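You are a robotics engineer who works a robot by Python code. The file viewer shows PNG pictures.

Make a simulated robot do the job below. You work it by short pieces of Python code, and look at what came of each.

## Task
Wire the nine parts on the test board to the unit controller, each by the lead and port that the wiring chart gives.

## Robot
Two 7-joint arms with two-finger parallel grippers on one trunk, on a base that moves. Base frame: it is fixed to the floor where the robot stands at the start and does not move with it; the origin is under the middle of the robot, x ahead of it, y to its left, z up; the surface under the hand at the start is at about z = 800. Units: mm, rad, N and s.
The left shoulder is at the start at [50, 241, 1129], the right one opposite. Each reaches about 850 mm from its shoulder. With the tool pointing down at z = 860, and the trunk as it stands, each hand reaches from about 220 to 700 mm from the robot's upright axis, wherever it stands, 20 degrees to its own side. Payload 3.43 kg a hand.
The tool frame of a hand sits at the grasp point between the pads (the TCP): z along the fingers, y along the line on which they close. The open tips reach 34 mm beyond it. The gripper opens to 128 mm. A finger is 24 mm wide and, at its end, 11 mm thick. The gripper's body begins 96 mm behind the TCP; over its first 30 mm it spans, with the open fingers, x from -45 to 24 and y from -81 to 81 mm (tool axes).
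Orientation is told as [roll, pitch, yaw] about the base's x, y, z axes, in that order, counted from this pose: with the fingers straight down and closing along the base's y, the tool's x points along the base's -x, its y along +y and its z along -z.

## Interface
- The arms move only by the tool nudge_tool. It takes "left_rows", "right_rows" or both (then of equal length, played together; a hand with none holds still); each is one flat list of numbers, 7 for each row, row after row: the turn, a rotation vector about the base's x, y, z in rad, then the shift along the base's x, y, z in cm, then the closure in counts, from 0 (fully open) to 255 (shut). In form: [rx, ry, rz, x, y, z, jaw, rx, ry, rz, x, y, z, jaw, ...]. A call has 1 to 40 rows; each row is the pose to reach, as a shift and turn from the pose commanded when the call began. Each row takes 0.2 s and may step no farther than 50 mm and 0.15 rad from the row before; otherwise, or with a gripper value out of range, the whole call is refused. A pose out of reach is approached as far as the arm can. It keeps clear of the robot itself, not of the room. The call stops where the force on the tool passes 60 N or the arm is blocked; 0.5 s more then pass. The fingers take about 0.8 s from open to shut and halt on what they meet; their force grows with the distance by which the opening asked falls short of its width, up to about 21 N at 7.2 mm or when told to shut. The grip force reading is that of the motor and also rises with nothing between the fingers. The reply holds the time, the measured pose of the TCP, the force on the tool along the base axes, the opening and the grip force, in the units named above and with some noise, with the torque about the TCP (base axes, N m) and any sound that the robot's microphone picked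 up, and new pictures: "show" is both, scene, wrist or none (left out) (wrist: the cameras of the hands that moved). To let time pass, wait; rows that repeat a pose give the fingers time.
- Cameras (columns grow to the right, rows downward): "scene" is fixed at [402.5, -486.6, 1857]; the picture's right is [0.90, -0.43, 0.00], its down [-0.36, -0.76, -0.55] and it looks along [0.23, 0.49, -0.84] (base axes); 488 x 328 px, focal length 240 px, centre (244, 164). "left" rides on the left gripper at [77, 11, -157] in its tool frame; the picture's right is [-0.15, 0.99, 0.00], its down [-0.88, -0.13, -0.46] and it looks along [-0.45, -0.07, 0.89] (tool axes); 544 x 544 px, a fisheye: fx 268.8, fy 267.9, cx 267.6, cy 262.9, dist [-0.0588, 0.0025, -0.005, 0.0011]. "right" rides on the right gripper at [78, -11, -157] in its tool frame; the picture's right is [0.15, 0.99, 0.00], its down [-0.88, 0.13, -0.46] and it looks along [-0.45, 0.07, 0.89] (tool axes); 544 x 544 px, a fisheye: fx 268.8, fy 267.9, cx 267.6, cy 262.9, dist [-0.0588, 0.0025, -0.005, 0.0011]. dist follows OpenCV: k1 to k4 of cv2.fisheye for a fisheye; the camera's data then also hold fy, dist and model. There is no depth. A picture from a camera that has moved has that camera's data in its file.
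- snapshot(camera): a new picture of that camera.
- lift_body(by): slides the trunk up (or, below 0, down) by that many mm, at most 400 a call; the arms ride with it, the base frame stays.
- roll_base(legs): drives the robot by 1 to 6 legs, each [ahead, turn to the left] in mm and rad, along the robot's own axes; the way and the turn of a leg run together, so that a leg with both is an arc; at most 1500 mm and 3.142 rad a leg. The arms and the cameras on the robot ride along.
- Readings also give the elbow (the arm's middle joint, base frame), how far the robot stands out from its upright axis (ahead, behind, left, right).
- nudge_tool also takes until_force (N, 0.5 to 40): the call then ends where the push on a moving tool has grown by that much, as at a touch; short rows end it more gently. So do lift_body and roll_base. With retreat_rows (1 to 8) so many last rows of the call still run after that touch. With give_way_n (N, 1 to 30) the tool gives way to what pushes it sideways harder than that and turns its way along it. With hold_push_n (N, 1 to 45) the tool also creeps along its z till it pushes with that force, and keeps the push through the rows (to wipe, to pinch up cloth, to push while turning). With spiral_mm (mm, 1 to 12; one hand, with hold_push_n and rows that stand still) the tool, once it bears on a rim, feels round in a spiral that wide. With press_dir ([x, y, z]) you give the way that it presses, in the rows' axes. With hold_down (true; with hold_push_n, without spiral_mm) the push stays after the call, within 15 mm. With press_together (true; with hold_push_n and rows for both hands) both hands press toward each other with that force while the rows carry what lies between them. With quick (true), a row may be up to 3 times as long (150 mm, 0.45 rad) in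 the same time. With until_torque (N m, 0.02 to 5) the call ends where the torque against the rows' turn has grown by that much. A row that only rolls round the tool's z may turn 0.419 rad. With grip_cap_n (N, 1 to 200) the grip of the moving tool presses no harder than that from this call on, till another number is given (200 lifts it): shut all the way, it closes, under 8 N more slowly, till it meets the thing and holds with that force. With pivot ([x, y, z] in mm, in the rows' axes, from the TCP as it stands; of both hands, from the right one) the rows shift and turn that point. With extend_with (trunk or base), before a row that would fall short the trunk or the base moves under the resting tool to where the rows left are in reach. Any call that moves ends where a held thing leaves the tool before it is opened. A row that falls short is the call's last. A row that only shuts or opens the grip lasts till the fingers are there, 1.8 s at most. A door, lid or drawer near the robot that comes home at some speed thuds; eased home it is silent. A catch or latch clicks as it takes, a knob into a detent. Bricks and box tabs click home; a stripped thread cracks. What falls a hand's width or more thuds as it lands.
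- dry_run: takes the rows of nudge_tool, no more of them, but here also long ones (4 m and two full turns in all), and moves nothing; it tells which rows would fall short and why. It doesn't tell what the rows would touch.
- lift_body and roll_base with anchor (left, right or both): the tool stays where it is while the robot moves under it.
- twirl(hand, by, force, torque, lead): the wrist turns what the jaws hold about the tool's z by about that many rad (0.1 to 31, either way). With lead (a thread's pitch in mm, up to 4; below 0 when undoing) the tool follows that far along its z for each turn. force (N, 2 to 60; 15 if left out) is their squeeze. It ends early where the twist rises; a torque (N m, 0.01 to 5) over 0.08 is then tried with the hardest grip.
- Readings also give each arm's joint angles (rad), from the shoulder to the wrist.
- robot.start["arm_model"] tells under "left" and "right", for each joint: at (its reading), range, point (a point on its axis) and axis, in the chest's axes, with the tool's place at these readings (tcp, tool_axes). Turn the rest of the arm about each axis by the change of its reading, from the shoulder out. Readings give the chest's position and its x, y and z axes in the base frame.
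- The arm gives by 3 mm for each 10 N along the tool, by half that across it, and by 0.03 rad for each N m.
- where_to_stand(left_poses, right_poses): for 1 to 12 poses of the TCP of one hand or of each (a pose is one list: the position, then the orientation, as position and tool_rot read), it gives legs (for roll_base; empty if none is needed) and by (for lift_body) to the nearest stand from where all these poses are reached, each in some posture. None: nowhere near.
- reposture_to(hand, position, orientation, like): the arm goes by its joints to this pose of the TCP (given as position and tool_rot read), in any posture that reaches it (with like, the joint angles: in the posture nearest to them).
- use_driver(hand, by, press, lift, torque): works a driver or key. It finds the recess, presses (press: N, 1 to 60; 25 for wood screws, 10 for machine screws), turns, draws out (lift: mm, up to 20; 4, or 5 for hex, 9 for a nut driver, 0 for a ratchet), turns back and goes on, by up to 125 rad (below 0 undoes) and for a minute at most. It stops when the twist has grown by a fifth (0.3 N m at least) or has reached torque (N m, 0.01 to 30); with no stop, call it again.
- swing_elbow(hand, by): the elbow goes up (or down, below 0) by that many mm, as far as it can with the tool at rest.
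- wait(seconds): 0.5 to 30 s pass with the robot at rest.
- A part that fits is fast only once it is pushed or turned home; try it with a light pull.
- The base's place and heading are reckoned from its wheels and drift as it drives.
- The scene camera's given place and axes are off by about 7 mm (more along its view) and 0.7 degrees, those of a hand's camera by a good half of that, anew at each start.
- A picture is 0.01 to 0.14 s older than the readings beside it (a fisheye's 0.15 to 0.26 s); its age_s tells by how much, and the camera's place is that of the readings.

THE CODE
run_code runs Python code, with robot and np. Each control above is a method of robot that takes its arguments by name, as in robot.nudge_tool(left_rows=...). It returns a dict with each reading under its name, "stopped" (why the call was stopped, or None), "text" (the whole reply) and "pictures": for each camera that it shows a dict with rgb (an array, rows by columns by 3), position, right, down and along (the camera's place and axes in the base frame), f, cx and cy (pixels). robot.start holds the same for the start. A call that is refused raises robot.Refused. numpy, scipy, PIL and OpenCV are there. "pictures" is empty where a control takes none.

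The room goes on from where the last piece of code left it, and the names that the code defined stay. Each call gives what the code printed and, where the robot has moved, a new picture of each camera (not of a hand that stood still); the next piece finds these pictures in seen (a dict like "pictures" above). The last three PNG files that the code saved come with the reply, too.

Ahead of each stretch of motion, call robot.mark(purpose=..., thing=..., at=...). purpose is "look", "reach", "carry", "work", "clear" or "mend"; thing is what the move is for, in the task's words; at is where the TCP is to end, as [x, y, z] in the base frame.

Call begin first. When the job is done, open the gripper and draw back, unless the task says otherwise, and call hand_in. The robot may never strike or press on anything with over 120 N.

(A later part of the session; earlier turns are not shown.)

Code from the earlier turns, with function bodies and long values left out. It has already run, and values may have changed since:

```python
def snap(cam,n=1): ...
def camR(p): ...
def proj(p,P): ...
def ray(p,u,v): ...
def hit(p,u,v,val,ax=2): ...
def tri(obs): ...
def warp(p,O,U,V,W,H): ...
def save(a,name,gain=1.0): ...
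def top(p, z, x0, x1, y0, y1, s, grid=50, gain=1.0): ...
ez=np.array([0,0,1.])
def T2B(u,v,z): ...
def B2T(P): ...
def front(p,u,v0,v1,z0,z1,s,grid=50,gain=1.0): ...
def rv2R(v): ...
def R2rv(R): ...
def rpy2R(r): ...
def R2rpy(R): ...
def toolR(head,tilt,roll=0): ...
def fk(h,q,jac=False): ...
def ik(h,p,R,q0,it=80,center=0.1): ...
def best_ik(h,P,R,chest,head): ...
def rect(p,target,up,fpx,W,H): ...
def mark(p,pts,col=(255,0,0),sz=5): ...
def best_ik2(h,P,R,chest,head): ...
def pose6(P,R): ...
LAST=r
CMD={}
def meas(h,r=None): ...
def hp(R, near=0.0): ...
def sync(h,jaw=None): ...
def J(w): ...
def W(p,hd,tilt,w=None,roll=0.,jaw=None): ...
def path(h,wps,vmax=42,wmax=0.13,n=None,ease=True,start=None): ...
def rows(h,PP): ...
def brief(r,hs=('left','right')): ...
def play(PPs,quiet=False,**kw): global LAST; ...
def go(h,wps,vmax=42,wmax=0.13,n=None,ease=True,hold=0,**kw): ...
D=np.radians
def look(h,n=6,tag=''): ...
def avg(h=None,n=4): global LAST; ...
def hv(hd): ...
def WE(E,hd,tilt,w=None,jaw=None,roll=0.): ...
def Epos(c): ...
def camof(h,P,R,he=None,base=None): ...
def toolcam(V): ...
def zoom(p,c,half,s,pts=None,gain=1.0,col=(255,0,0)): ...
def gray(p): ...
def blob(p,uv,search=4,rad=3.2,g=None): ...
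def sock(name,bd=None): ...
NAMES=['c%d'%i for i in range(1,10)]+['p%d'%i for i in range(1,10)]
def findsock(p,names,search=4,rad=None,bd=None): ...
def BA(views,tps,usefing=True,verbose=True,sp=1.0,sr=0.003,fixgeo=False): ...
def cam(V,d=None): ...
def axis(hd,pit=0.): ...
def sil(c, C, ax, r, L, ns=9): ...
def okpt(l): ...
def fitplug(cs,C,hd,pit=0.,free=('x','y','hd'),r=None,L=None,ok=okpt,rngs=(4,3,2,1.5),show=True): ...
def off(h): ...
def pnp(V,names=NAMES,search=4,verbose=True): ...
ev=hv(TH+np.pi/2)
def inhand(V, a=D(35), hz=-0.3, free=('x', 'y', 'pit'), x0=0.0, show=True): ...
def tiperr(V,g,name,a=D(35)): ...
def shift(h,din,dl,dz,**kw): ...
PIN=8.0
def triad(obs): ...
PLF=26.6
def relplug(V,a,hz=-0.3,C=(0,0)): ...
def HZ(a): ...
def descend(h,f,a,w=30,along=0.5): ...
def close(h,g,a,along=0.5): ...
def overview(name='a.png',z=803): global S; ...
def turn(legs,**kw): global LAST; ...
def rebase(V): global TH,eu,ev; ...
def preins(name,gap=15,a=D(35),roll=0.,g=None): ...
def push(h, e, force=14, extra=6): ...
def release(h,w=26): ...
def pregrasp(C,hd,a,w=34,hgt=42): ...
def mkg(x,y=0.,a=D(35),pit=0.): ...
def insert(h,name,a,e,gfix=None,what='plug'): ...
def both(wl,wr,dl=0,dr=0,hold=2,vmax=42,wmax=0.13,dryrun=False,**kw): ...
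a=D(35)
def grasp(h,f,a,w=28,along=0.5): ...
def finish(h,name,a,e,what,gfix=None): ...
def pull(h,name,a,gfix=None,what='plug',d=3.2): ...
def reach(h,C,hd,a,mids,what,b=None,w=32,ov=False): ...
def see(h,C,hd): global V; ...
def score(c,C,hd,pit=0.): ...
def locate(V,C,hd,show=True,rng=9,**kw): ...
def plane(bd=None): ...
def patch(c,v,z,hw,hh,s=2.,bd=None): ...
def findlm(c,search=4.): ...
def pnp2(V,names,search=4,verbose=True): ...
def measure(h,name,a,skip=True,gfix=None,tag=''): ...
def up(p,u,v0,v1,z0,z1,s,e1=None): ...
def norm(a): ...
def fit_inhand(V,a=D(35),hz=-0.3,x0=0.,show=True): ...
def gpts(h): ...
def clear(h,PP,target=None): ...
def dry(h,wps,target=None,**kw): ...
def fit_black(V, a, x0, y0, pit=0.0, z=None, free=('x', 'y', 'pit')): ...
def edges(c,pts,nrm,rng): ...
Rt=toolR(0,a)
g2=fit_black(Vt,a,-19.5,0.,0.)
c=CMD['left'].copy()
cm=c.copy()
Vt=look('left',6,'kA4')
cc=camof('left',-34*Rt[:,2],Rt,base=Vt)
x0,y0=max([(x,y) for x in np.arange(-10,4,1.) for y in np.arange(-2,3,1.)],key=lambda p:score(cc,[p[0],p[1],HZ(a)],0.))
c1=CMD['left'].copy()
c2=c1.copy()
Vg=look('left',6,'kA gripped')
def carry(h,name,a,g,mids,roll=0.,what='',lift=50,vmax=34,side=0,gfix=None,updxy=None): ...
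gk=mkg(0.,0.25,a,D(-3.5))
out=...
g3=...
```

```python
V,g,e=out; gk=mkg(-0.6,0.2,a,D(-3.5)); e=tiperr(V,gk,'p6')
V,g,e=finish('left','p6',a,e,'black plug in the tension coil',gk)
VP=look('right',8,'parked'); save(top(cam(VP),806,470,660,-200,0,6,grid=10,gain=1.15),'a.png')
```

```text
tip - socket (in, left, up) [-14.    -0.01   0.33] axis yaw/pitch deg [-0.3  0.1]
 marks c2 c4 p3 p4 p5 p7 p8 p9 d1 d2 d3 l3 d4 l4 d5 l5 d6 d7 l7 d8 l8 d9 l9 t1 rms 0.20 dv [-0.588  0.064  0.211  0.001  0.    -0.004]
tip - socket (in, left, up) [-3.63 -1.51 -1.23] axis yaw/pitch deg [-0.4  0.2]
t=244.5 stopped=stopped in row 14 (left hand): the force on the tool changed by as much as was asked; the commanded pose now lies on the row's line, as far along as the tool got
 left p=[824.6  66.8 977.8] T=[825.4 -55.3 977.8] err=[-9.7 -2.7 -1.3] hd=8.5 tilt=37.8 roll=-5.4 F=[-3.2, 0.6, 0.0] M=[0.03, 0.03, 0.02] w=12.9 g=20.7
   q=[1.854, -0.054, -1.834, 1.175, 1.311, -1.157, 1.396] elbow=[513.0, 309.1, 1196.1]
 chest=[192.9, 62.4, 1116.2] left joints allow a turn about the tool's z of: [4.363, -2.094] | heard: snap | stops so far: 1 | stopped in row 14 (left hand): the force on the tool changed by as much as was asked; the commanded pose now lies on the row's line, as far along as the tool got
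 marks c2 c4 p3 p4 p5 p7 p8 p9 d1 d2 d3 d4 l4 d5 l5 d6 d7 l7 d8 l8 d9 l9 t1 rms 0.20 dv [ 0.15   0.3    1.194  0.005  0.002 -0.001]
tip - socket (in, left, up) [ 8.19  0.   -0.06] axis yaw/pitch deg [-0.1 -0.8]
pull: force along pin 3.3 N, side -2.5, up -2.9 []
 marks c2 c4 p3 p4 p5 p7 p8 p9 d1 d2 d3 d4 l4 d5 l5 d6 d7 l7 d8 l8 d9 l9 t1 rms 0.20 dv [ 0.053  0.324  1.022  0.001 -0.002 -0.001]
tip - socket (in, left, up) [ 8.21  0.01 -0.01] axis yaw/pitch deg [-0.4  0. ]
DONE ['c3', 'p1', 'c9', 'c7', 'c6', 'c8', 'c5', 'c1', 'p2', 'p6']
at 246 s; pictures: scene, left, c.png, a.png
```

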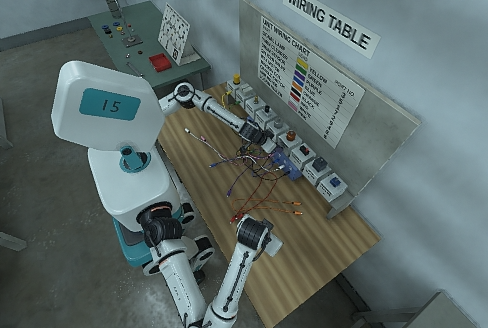

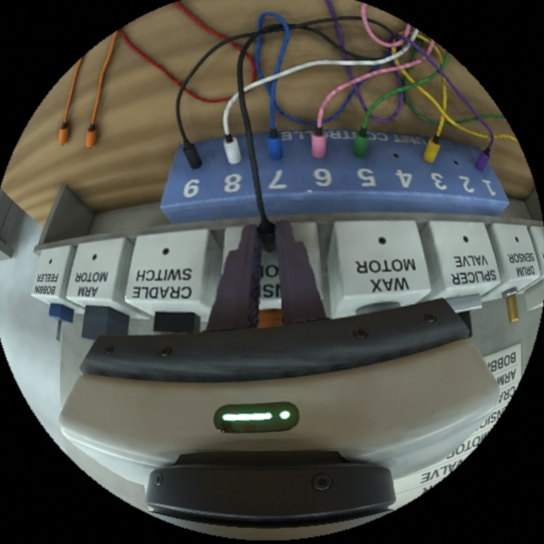

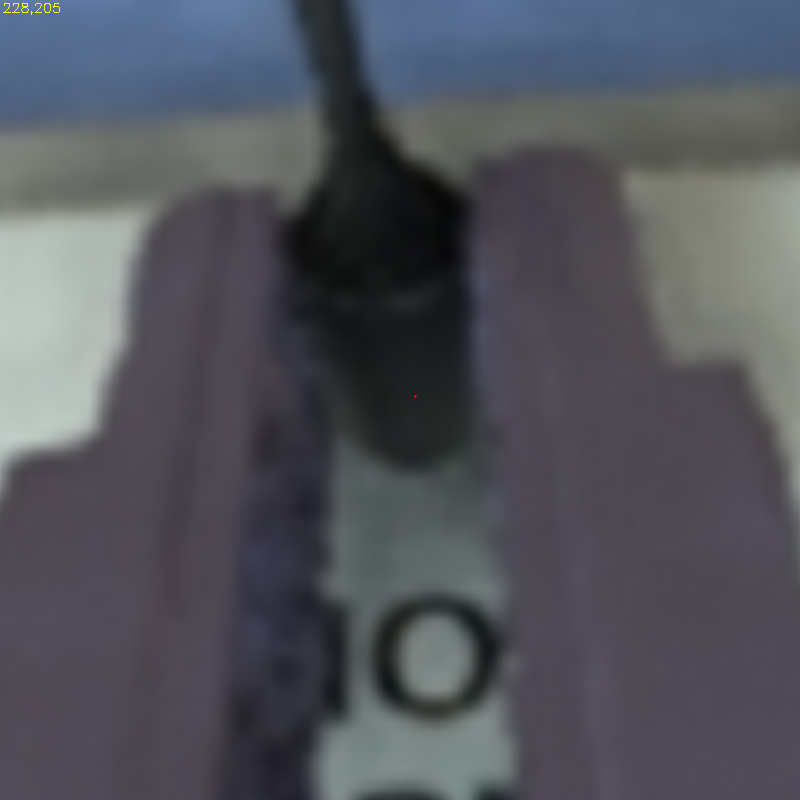

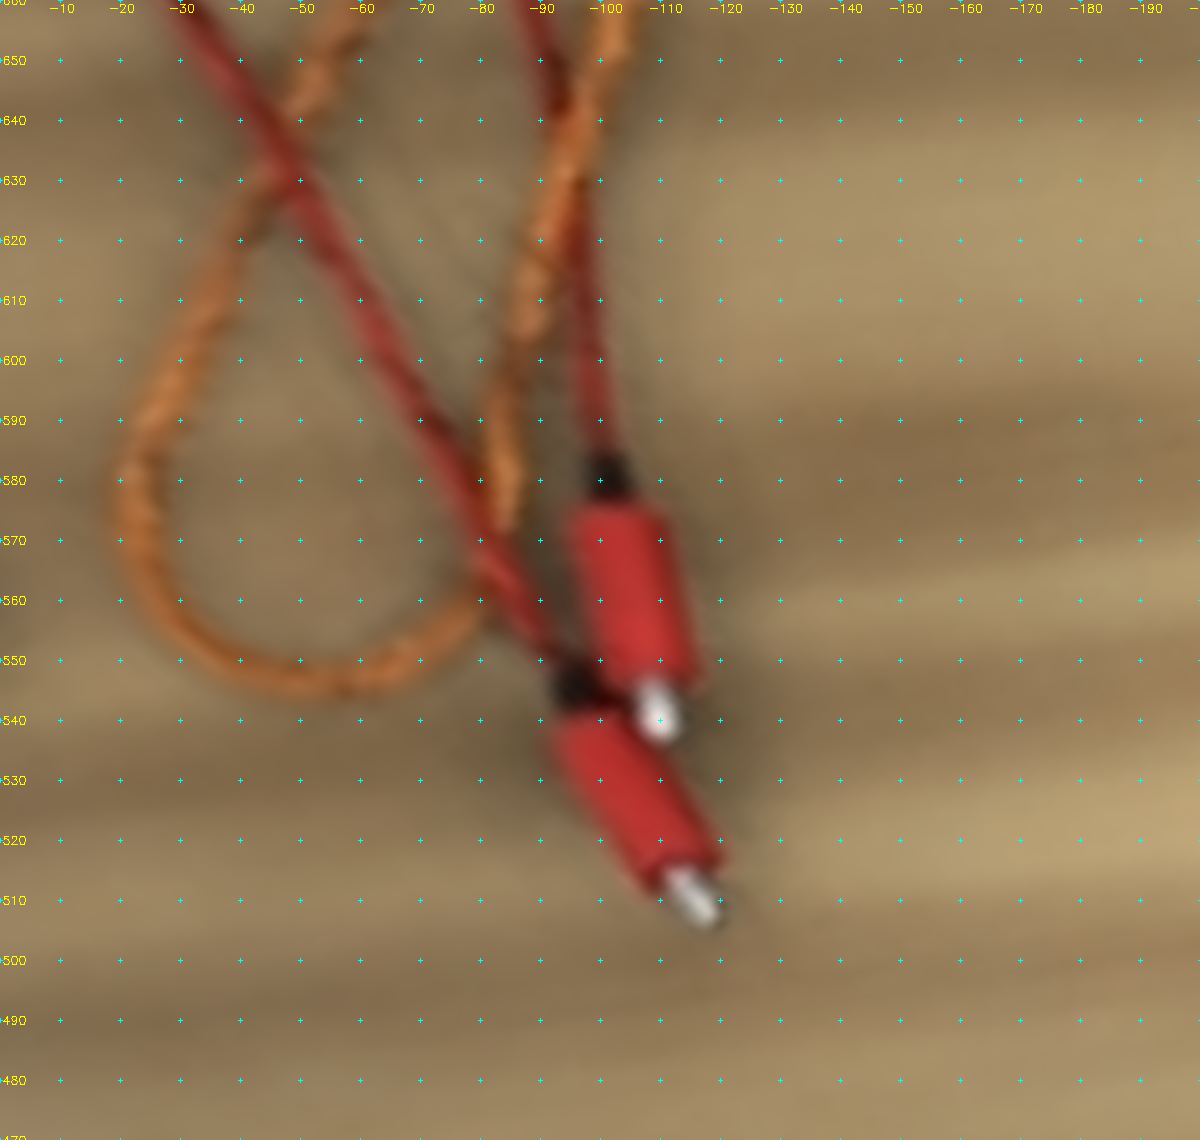

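```python
b=release('left')
f=reach('left',[527,-106],D(-147),a,[W([700,20,1040],D(-35),D(35),26),W([590,-50,970],D(-115),D(34),24)],'red lead, first plug',b,w=22)
if f: save(top(cam(V),806,470,620,-190,-30,6.5,grid=10,gain=1.2),'c.png')
```

```text
opened 25.6 [0.1, 0.1, -0.4]
26 rows: every row is in reach | clearance {'body-board': (107.1, 0), 'body-table': (99.7, 79), 'fing-board': (9.7, 0)}
t=252.0 stopped=None
 left p=[555.7 -86.6 878.5] T=[ 536.9 -167.5  878.5] err=[0.6 1.2 1.6] hd=-146.8 tilt=35.1 roll=-0.1 F=[1.1, -0.1, 0.2] M=[0.0, -0.01, 0.02] w=22.0 g=0.2
   q=[1.421, -0.276, -1.499, 0.939, 2.0, -1.522, -1.492] elbow=[514.2, 241.3, 1072.4]
 chest=[193.5, 62.8, 1115.3] left_mean force: [0.51, -0.07, -0.16] | right_mean force: [-0.01, -0.02, -0.23] | left joints allow a turn about the tool's z of: [1.396, -3.665] | stops so far: 1
{'x': 526.03, 'y': -106.3, 'z': 807.0, 'hd': -150.04, 'pit': 0.0, 'r': 7.0, 'L': 26.6, 'rms': 0.6}
at 252 s; pictures: scene, left, b.png, a.png, c.png
```

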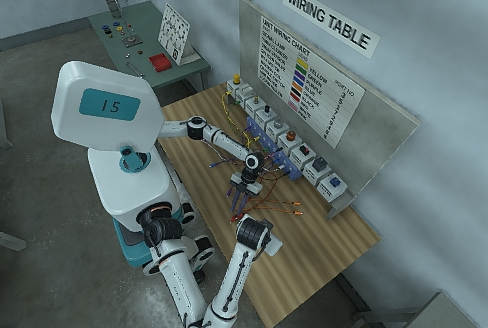

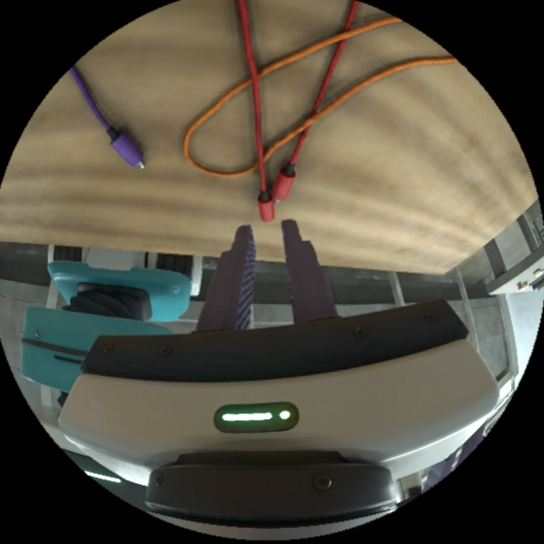

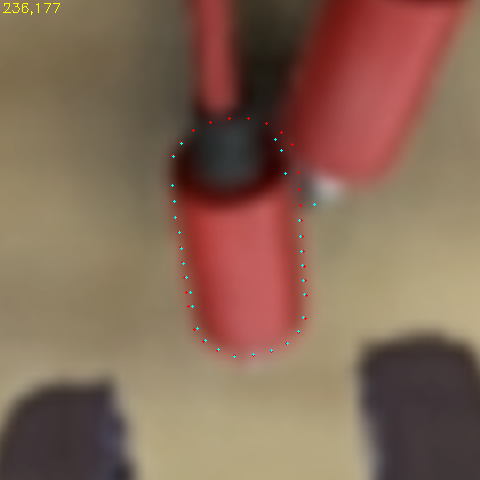

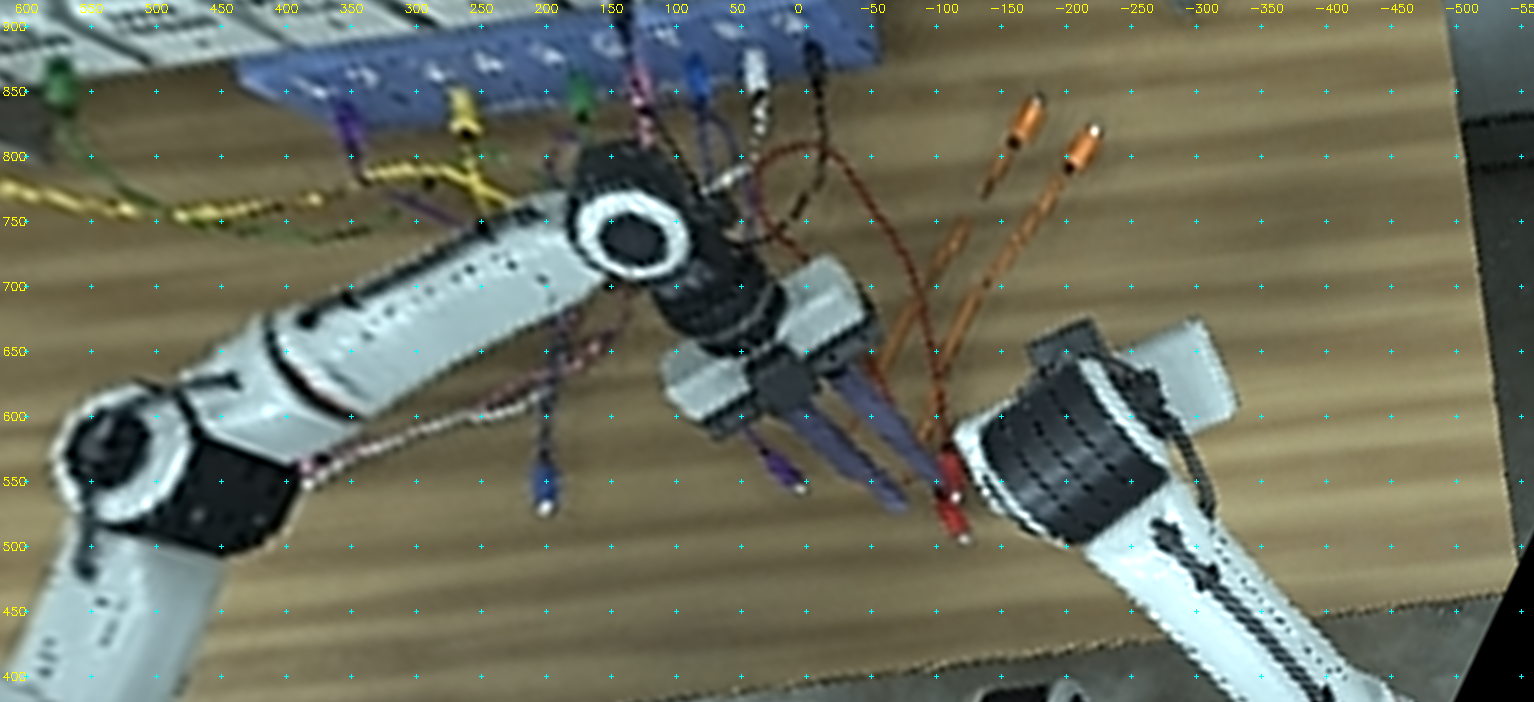

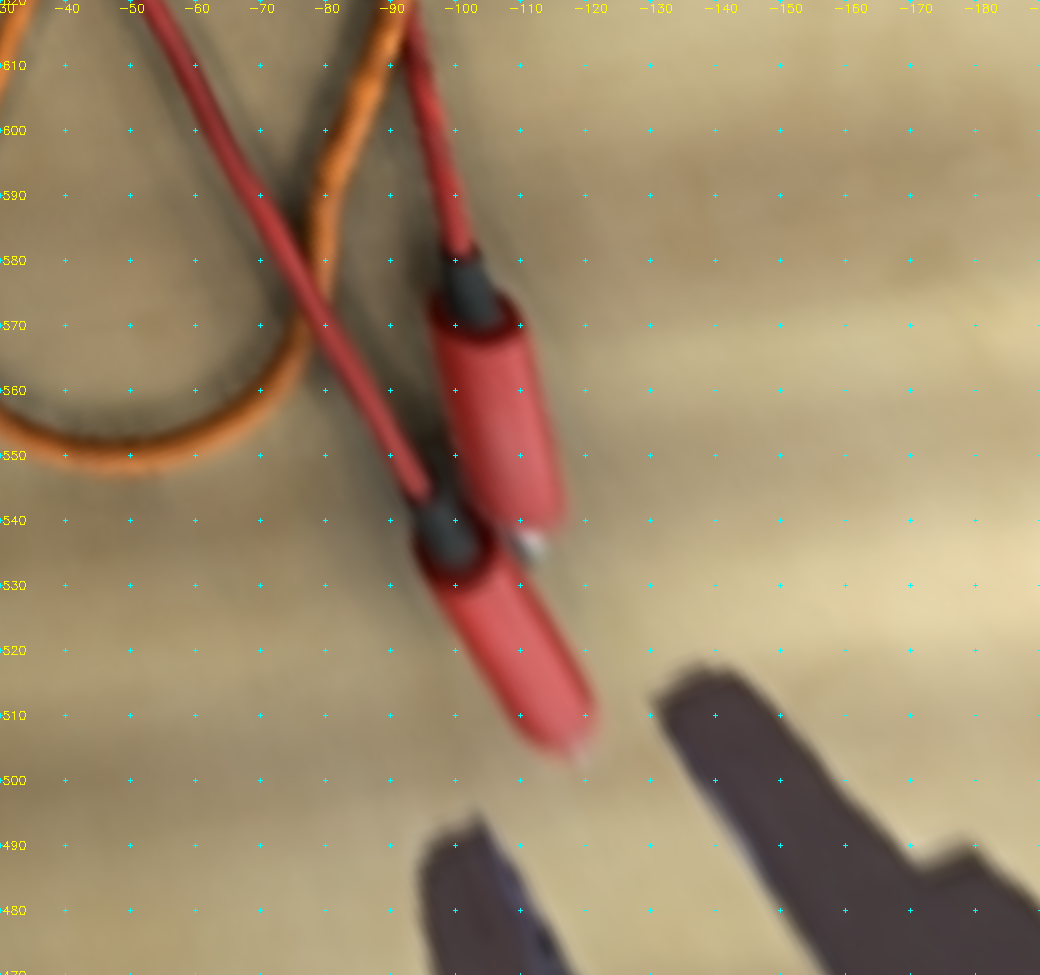

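```python
f2=dict(f); f2['hd']=D(-149)
hd=f2['hd']; Eg=np.r_[f['C'][:2],807.6]+14*hv(hd)
go('left',[WE(Eg+[0,0,17],hd,a,22),WE(Eg+[0,0,3.5],hd,a,22)],vmax=14,quiet=True)
c0=CMD['left'].copy()
r=play({'left':np.array([c0+np.r_[0,0,-0.7*k,0,0,0,0] for k in range(1,11)])},until_force=1.5); CMD['left'][3:6]=c0[3:6]
def findrel(Vt,a,xr=(-22,6),yr=(-6,7)):
    Rt=toolR(0,a); cc=camof(Vt['hand'],-34*Rt[:,2],Rt,base=Vt)
    x0,y0=max([(x,y) for x in np.arange(*xr,1.) for y in np.arange(*yr,1.)],key=lambda p:score(cc,[p[0],p[1],HZ(a)],0.))
    return fitplug([cc],[x0,y0,HZ(a)],0.,L=PLF,rngs=(2.5,2,1.5))
Vt=look('left',4,'rA'); g=findrel(Vt,a); ims=[g['im']]
zc=Epos(CMD['left'])[2]-12*np.sin(a); print('corner',zc)
if zc<801.5 and -19<g['x']<-9:
    lat=hv(hd+np.pi/2)
    c1=CMD['left'].copy(); c1[:3]+=g['y']*lat+0.5*ez; c1[6]=J(14)
    c2=c1.copy(); c2[:3]+=-16*lat
    c3=c2.copy(); c3[:3]+=1.2*lat+(g['x']+0.5)*0.3*hv(hd)
    c4=c3.copy(); c4[:3]+=(g['x']+0.5)*0.7*hv(hd)
    r=go('left',[c1,c2,c3,c4],vmax=5,hold=2)
    Vt=look('left',4,'rA2'); g=findrel(Vt,a,(-12,6),(-3,4)); ims.append(g['im'])
save(np.hstack(ims),'b.png',1.1); save(zoom(Vt,(268,235),50,9,gain=1.2),'c.png')
```

```text
t=255.1 stopped=None
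 left p=[ 532.2 -102.1  850.5] T=[ 511.4 -179.3  850.5] err=[ 1.5  1.4 18.5] hd=-148.9 tilt=35.1 roll=-0.1 F=[0.1, -0.1, 0.2] M=[-0.02, -0.02, 0.03] w=22.0 g=0.0
   q=[1.379, -0.305, -1.567, 0.97, 1.998, -1.456, -1.499] elbow=[508.6, 233.9, 1062.2]
 chest=[192.8, 62.2, 1118.7] left hand out of reach, approached as far as the arm can: row 8 (row 8: the arm would meet the robot's body; short by 3.0 mm and 0.0 rad) | left joints allow a turn about the tool's z of: [0.0, -1.222] | stops so far: 1
{'x': 0.49, 'y': 4.6, 'z': -0.28, 'hd': 0.37, 'pit': 0.0, 'r': 7.0, 'L': 26.6, 'rms': 0.38}
corner 797.2170827637875
at 255 s; pictures: scene, left, b.png, c.png
```

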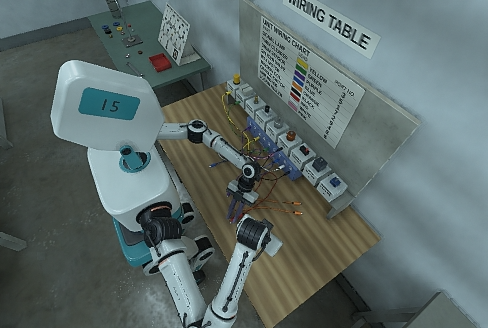

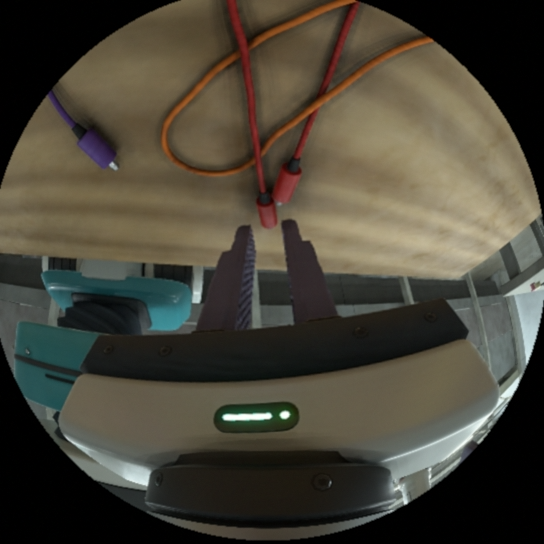

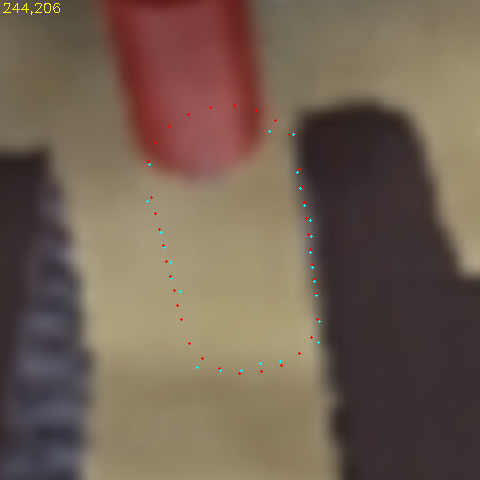

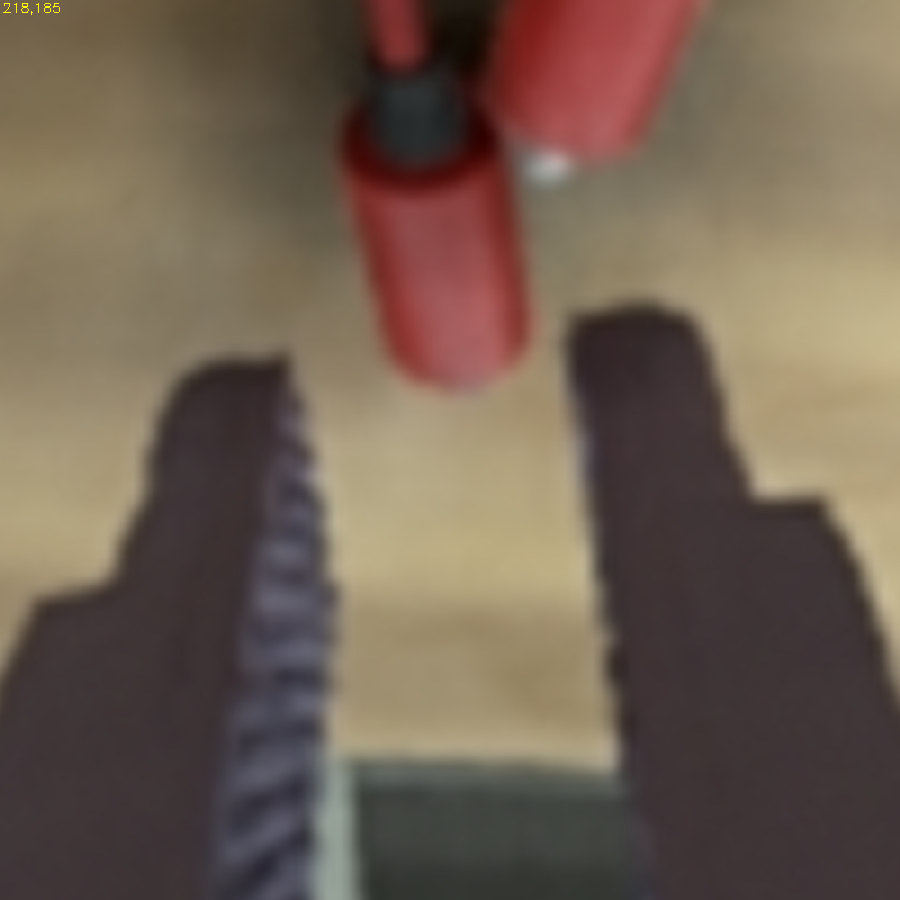

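```python
sync('left'); CMD['left'][6]=J(22); print(CMD['left'],Epos(CMD['left']))
for hdd,al,aa in [(-149,14,35),(-143,12,35),(-139,12,35),(-135,12,35),(-143,12,40)]:
    hd=D(hdd); Eg=np.r_[f['C'][:2],800.7+12*np.sin(D(aa))]+al*hv(D(-150)); print(hdd,al,aa,end=' ')
    dry('left',[WE(Eg+[0,0,12],hd,D(aa),24),WE(Eg+[0,0,-4],hd,D(aa),24)],vmax=8)
```

```text
[ 532.2        -102.1         850.5          -2.59915065    0.61300094   -0.00163585  211.171875  ] [ 515.42345447 -112.1590121   822.69058081]
-149 14 35 5 rows: left hand would fall short: row 2, 3, 4, 5 (row 2: the arm would meet the robot's body; short by 4.0 mm and 0.0 rad; the last pose is in reach with the trunk moved by -50.0 mm; with extend_with the robot looks for a place from which the rows are in reach) | clearance {'body-board': (158.3, 0), 'body-table': (96.3, 79), 'fing-board': (292.5, 0)}
-143 12 35 5 rows: every row is in reach | clearance {'body-board': (158.2, 0), 'body-table': (96.3, 79), 'fing-board': (291.1, 79)}
-139 12 35 6 rows: every row is in reach | clearance {'body-board': (158.2, 0), 'body-table': (96.3, 79), 'fing-board': (290.9, 59)}
-135 12 35 6 rows: every row is in reach | clearance {'body-board': (158.3, 0), 'body-table': (96.3, 79), 'fing-board': (291.1, 50)}
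-143 12 40 6 rows: every row is in reach | clearance {'body-board': (155.5, 79), 'body-table': (86.4, 79), 'fing-board': (285.9, 57)}
at 255 s; pictures: scene
```

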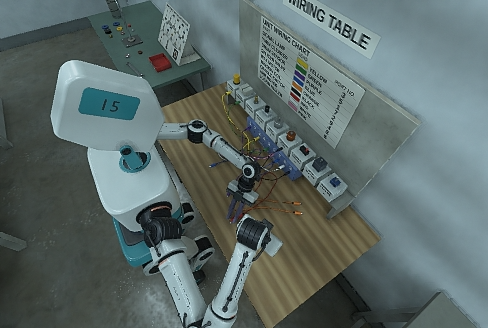

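```python
hd=D(-141); Eg=np.r_[f['C'][:2],807.6]+12.5*hv(D(-150))+0.8*hv(hd+np.pi/2)
go('left',[WE(Eg+[0,0,12],hd,a,23),WE(Eg+[0,0,3.5],hd,a,23)],vmax=8,quiet=True)
c0=CMD['left'].copy()
r=play({'left':np.array([c0+np.r_[0,0,-0.7*k,0,0,0,0] for k in range(1,11)])},until_force=1.5); CMD['left'][3:6]=c0[3:6]
def findrel(Vt,a,xr=(-22,6),yr=(-6,7),hds=(0.,)):
    Rt=toolR(0,a); cc=camof(Vt['hand'],-34*Rt[:,2],Rt,base=Vt)
    x0,y0,h0=max([(x,y,h_) for x in np.arange(*xr,1.) for y in np.arange(*yr,1.) for h_ in hds],key=lambda p:score(cc,[p[0],p[1],HZ(a)],p[2]))
    return fitplug([cc],[x0,y0,HZ(a)],h0,L=PLF,rngs=(2.5,2,1.5))
Vt=look('left',4,'rA'); g=findrel(Vt,a,(-18,-6),(-3,6),(D(-9),)); ims=[g['im']]
zc=Epos(np.r_[meas('left')[0],CMD['left'][3:]])[2]-12*np.sin(a); print('corner',zc)
if r['stopped'] and zc<801.5 and -18<g['x']<-8:
    lat=hv(hd+np.pi/2)
    c1=CMD['left'].copy(); c1[:3]+=(g['y']-1.5)*lat+0.5*ez; c1[6]=J(14)
    c2=c1.copy(); c2[:3]+=-14*lat
    c3=c2.copy(); c3[:3]+=1.2*lat+(g['x']+0.5)*0.3*hv(hd)
    c4=c3.copy(); c4[:3]+=(g['x']+0.5)*0.7*hv(hd)
    r=go('left',[c1,c2,c3,c4],vmax=5,hold=2)
    Vt=look('left',4,'rA2'); g=findrel(Vt,a,(-12,6),(-2,3)); ims.append(g['im'])
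save(np.hstack(ims),'b.png',1.1); save(zoom(Vt,(268,235),50,9,gain=1.2),'c.png')
```

```text
t=259.1 stopped=stopped in row 9 (left hand): the force on the tool changed by as much as was asked; the commanded pose now lies on the row's line, as far along as the tool got
 left p=[ 529.9 -102.2  835.3] T=[ 509.1 -179.1  835.3] err=[-1.  -1.3  3.3] hd=-140.9 tilt=35.0 roll=0.0 F=[-0.6, 0.0, -0.2] M=[-0.02, 0.02, 0.02] w=23.0 g=0.0
   q=[1.346, -0.225, -1.583, 1.107, 1.95, -1.335, -1.339] elbow=[513.3, 256.8, 1050.1]
 chest=[192.8, 62.2, 1118.6] left joints allow a turn about the tool's z of: [1.571, -4.014] | stops so far: 1 | stopped in row 9 (left hand): the force on the tool changed by as much as was asked; the commanded pose now lies on the row's line, as far along as the tool got
{'x': -13.22, 'y': 3.84, 'z': -0.28, 'hd': -8.74, 'pit': 0.0, 'r': 7.0, 'L': 26.6, 'rms': 0.71}
corner 800.5659132579617
t=261.2 stopped=None
 left p=[531.9 -85.7 834.2] T=[ 513.5 -163.1  834.2] err=[-1.3  0.4 -1.6] hd=-140.9 tilt=35.0 roll=0.0 F=[-0.5, -0.1, 0.0] M=[0.01, 0.0, -0.03] w=13.8 g=0.1
   q=[1.344, -0.176, -1.574, 1.15, 1.944, -1.344, -1.34] elbow=[514.0, 272.3, 1046.5]
 chest=[192.8, 62.2, 1118.6] left_mean force: [0.07, -0.18, 0.04] | right_mean force: [0.03, -0.04, 0.15] | left joints allow a turn about the tool's z of: [1.571, -4.538] | stops so far: 1
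{'x': 5.98, 'y': -0.21, 'z': -0.28, 'hd': -3.38, 'pit': 0.0, 'r': 7.0, 'L': 26.6, 'rms': 0.55}
at 261 s; pictures: scene, left, b.png, c.png
```

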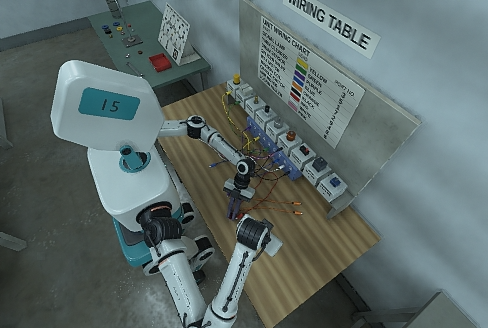

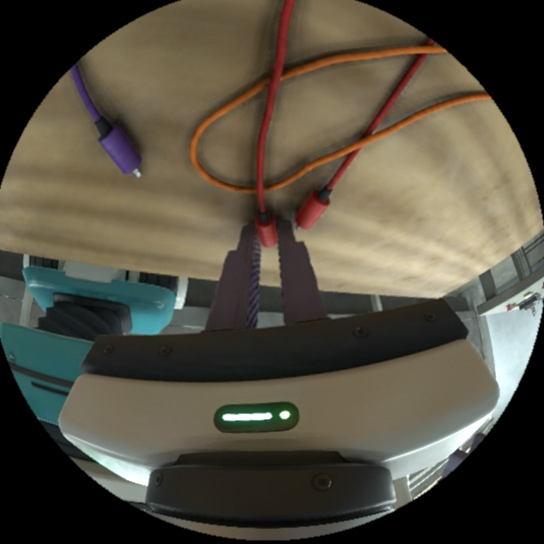

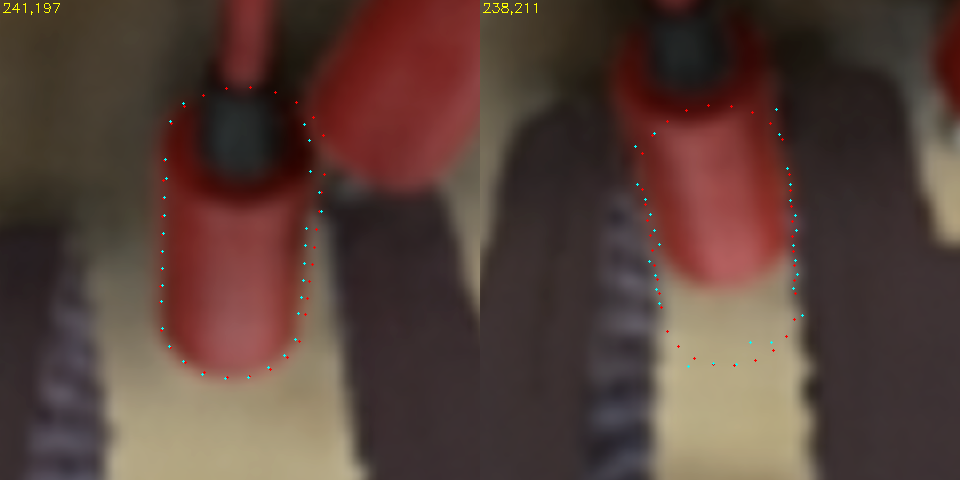

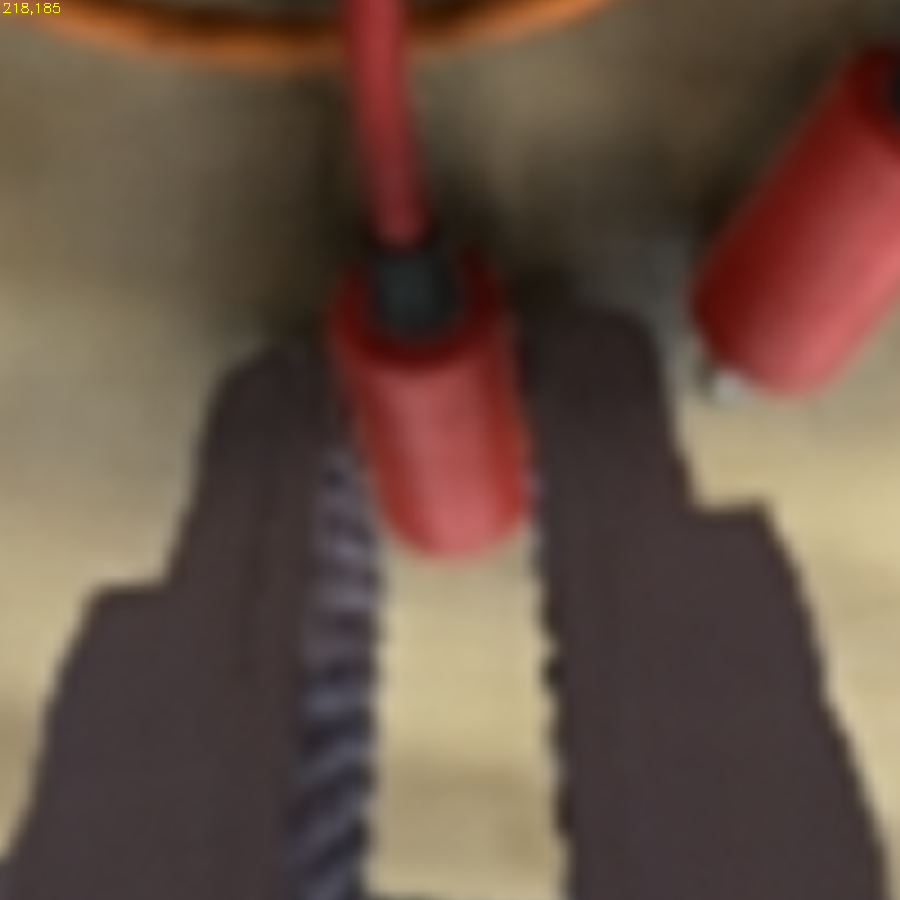

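```python
print(CMD)
V=look('left',1,'c')
overview()
```

```text
{'left': array([533.20471331, -86.06876094, 835.8       ,  -2.46091425,   0.61086524,   0.        , 227.109375  ]), 'right': array([ 570.27625857, -299.30751562, 1070.        ,    0.43633231,    0.34906585,    0.        ,  187.265625  ])}
at 261 s; pictures: a.png
```

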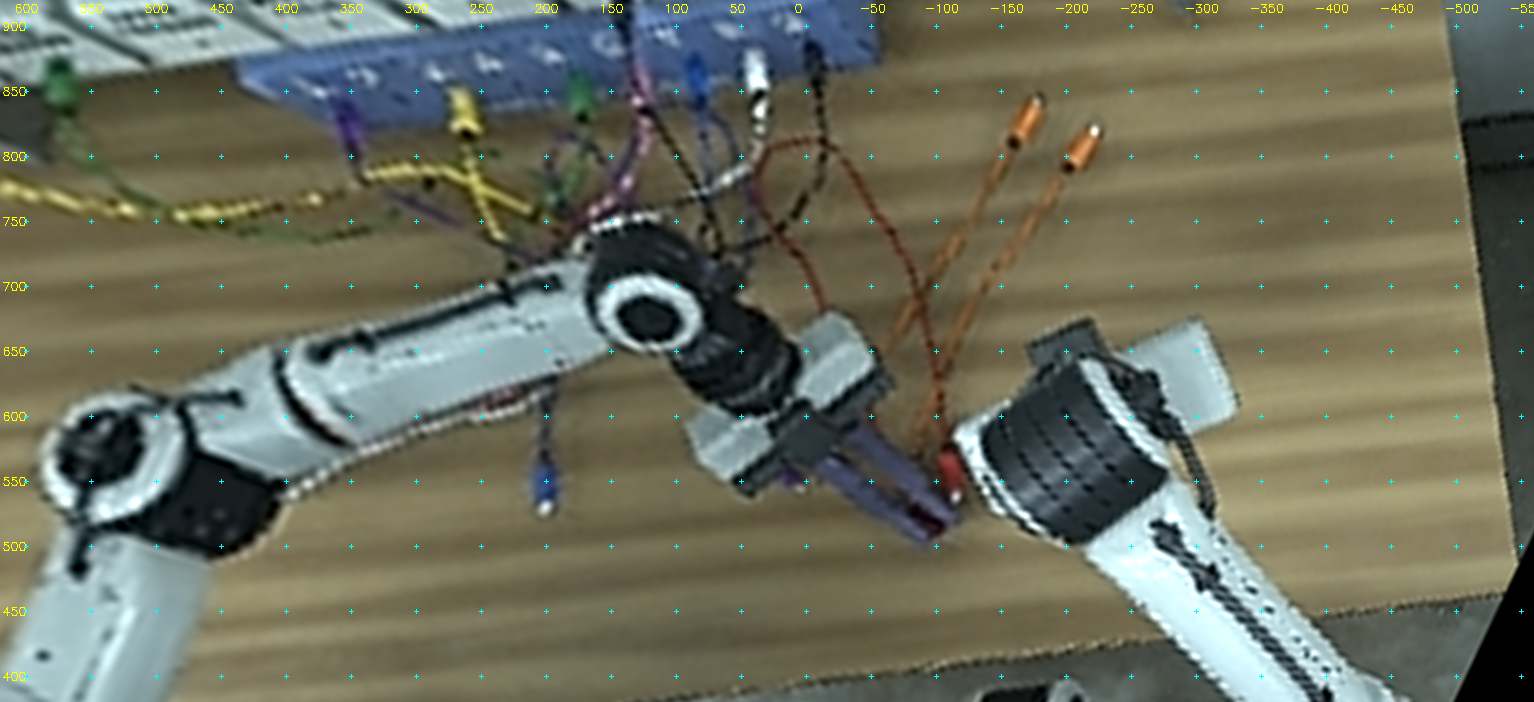

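```python
V=look('left',4,'c')
c=cam(V)
Rt=toolR(0,a); cc=camof('left',-34*Rt[:,2],Rt,base=V)
pts=[[x,y,HZ(a)] for x in (-30,-20,-10,0,10,20) for y in (0,)]
save(zoom(cc,(268,245),70,7,proj(cc,pts),1.3),'b.png')
print(Epos(CMD['left']),meas('left')[0],LAST['left_force'],LAST['left_grip_width'])
```

```text
[518.04912454 -98.34151475 807.94883049] [531.9 -85.7 834.2] [-0.5, -0.1, 0.0] 13.8
at 261 s; pictures: b.png
```

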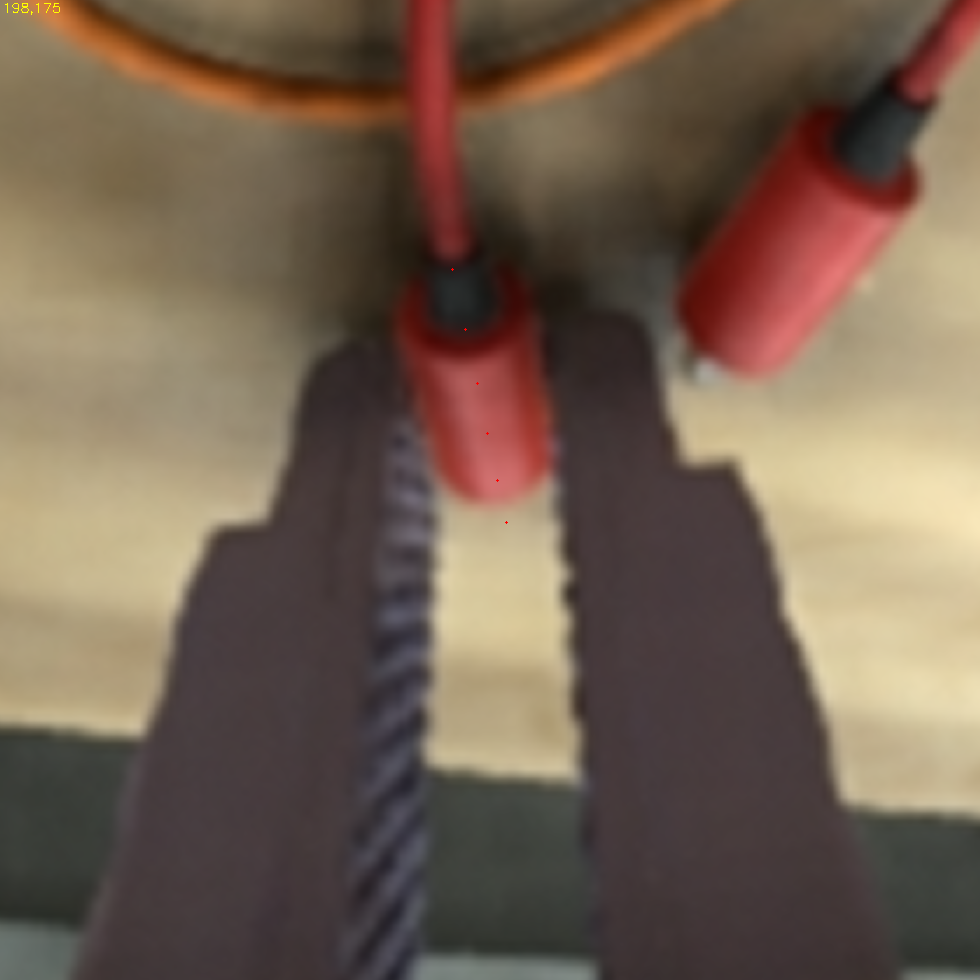

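```python
g=relplug(V,a,HZ(a),C=(-8,0))
c0=CMD['left'].copy(); hd=c0[3]
c1=c0.copy(); c1[6]=J(17.5)
c2=c1.copy(); c2[:3]+=-4*hv(hd)
c3=c1.copy(); c3[:3]+=(g['x']+0.5)*hv(hd)
t=robot.dry_run(left_rows=rows('left',np.array([c1,c1,c2,c3]))); print(t['text'])
save(g['im'],'b.png',1.2)
```

```text
{'x': -9.49, 'y': 0.27, 'z': -0.28, 'hd': 0.6, 'pit': 0.0, 'r': 7.0, 'L': 26.6, 'rms': 0.29}
every row is in reach
at 261 s; pictures: scene, b.png
```

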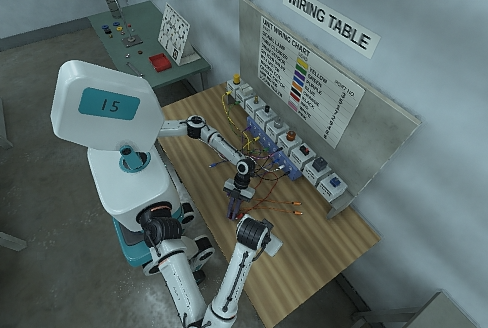

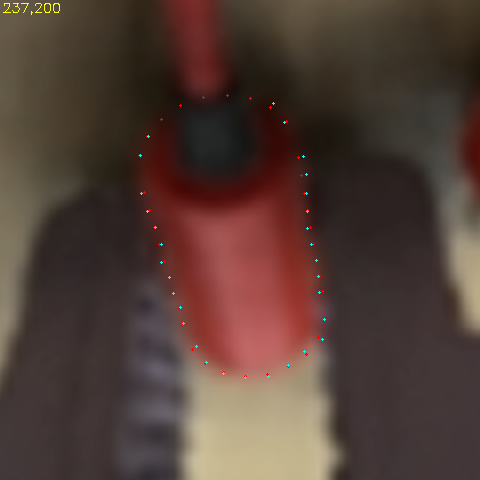

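```python
robot.mark(purpose='reach',thing='red lead plug',at=[float(x) for x in c3[:3]])
r=play({'left':np.array([c1,c1,c1,c2,c3,c3])})
V=look('left',4,'touch'); g=findrel(V,a,(-8,5),(-2,3))
Rt=toolR(0,a); cc=camof('left',-34*Rt[:,2],Rt,base=V)
save(np.hstack([zoom(cc,(268,245),60,4,proj(cc,pts),1.3),g['im']]),'b.png',1.3)
```

```text
t=262.6 stopped=None
 left p=[538.8 -79.3 834.6] T=[ 521.3 -157.8  834.6] err=[-1.4  1.1 -1.2] hd=-140.9 tilt=35.4 roll=0.0 F=[-0.9, -0.6, 2.3] M=[0.11, -0.14, 0.01] w=17.9 g=0.1
   q=[1.34, -0.169, -1.567, 1.129, 1.95, -1.358, -1.367] elbow=[512.4, 274.4, 1047.2]
 chest=[192.6, 62.2, 1118.7] left joints allow a turn about the tool's z of: [1.571, -4.712] | stops so far: 1
{'x': -2.85, 'y': 0.63, 'z': -0.28, 'hd': -3.01, 'pit': 0.0, 'r': 7.0, 'L': 26.6, 'rms': 0.55}
at 263 s; pictures: scene, left, b.png
```

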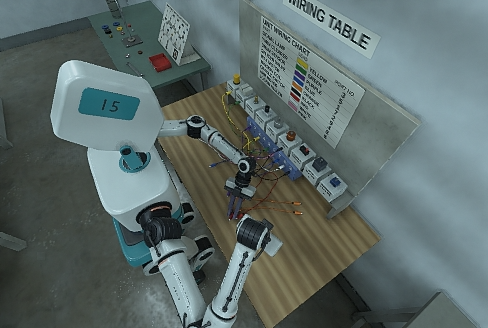

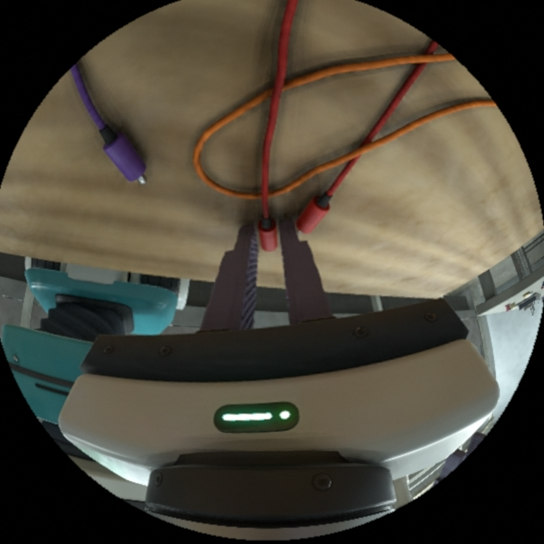

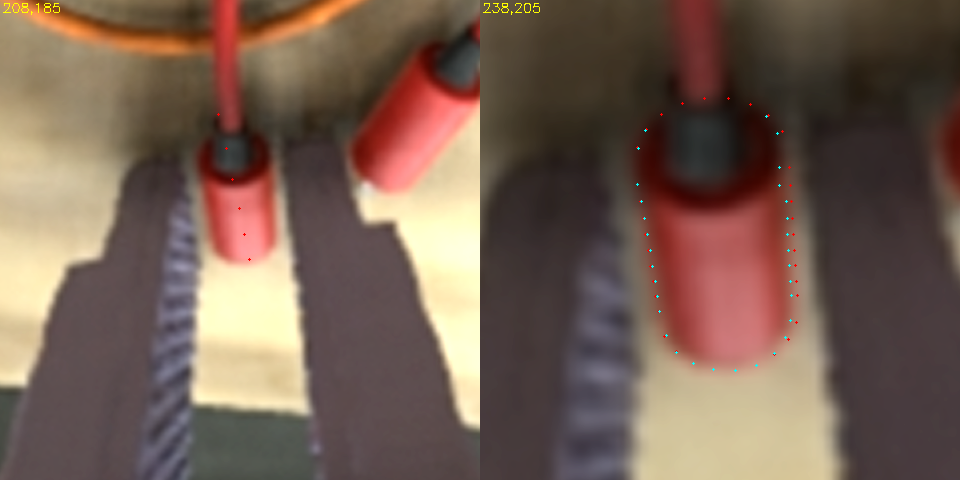

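```python
c1=CMD['left'].copy(); c1[:3]+=-2.7*hv(c1[3])+np.r_[0,0,0.3]
c2=c1.copy(); c2[6]=255
r=play({'left':np.array([c1,c1,c2,c2,c2])})
V=look('left',4,'gripped'); G0=fit_inhand(V,a,HZ(a)); save(G0['im'],'b.png',1.2); overview()
```

```text
t=264.3 stopped=None
 left p=[542.6 -79.7 835.1] T=[ 525.  -158.7  835.1] err=[ 0.3 -1.  -1. ] hd=-140.8 tilt=34.8 roll=-0.1 F=[-1.3, -0.8, 2.8] M=[-0.1, 0.05, -0.02] w=13.0 g=21.3
   q=[1.344, -0.169, -1.567, 1.124, 1.946, -1.363, -1.367] elbow=[511.1, 270.8, 1051.6]
 chest=[192.7, 62.2, 1118.7] left_mean force: [-0.93, -1.27, 2.78] | right_mean force: [-0.11, 0.22, 0.24] | left joints allow a turn about the tool's z of: [1.571, -4.712] | stops so far: 1
in hand {'x': 2.16, 'y': 0.28, 'z': -0.28, 'hd': 0.0, 'pit': 0.29, 'rms': 0.45} tip [24.16  0.28 -0.17]
at 264 s; pictures: scene, left, b.png, a.png
```

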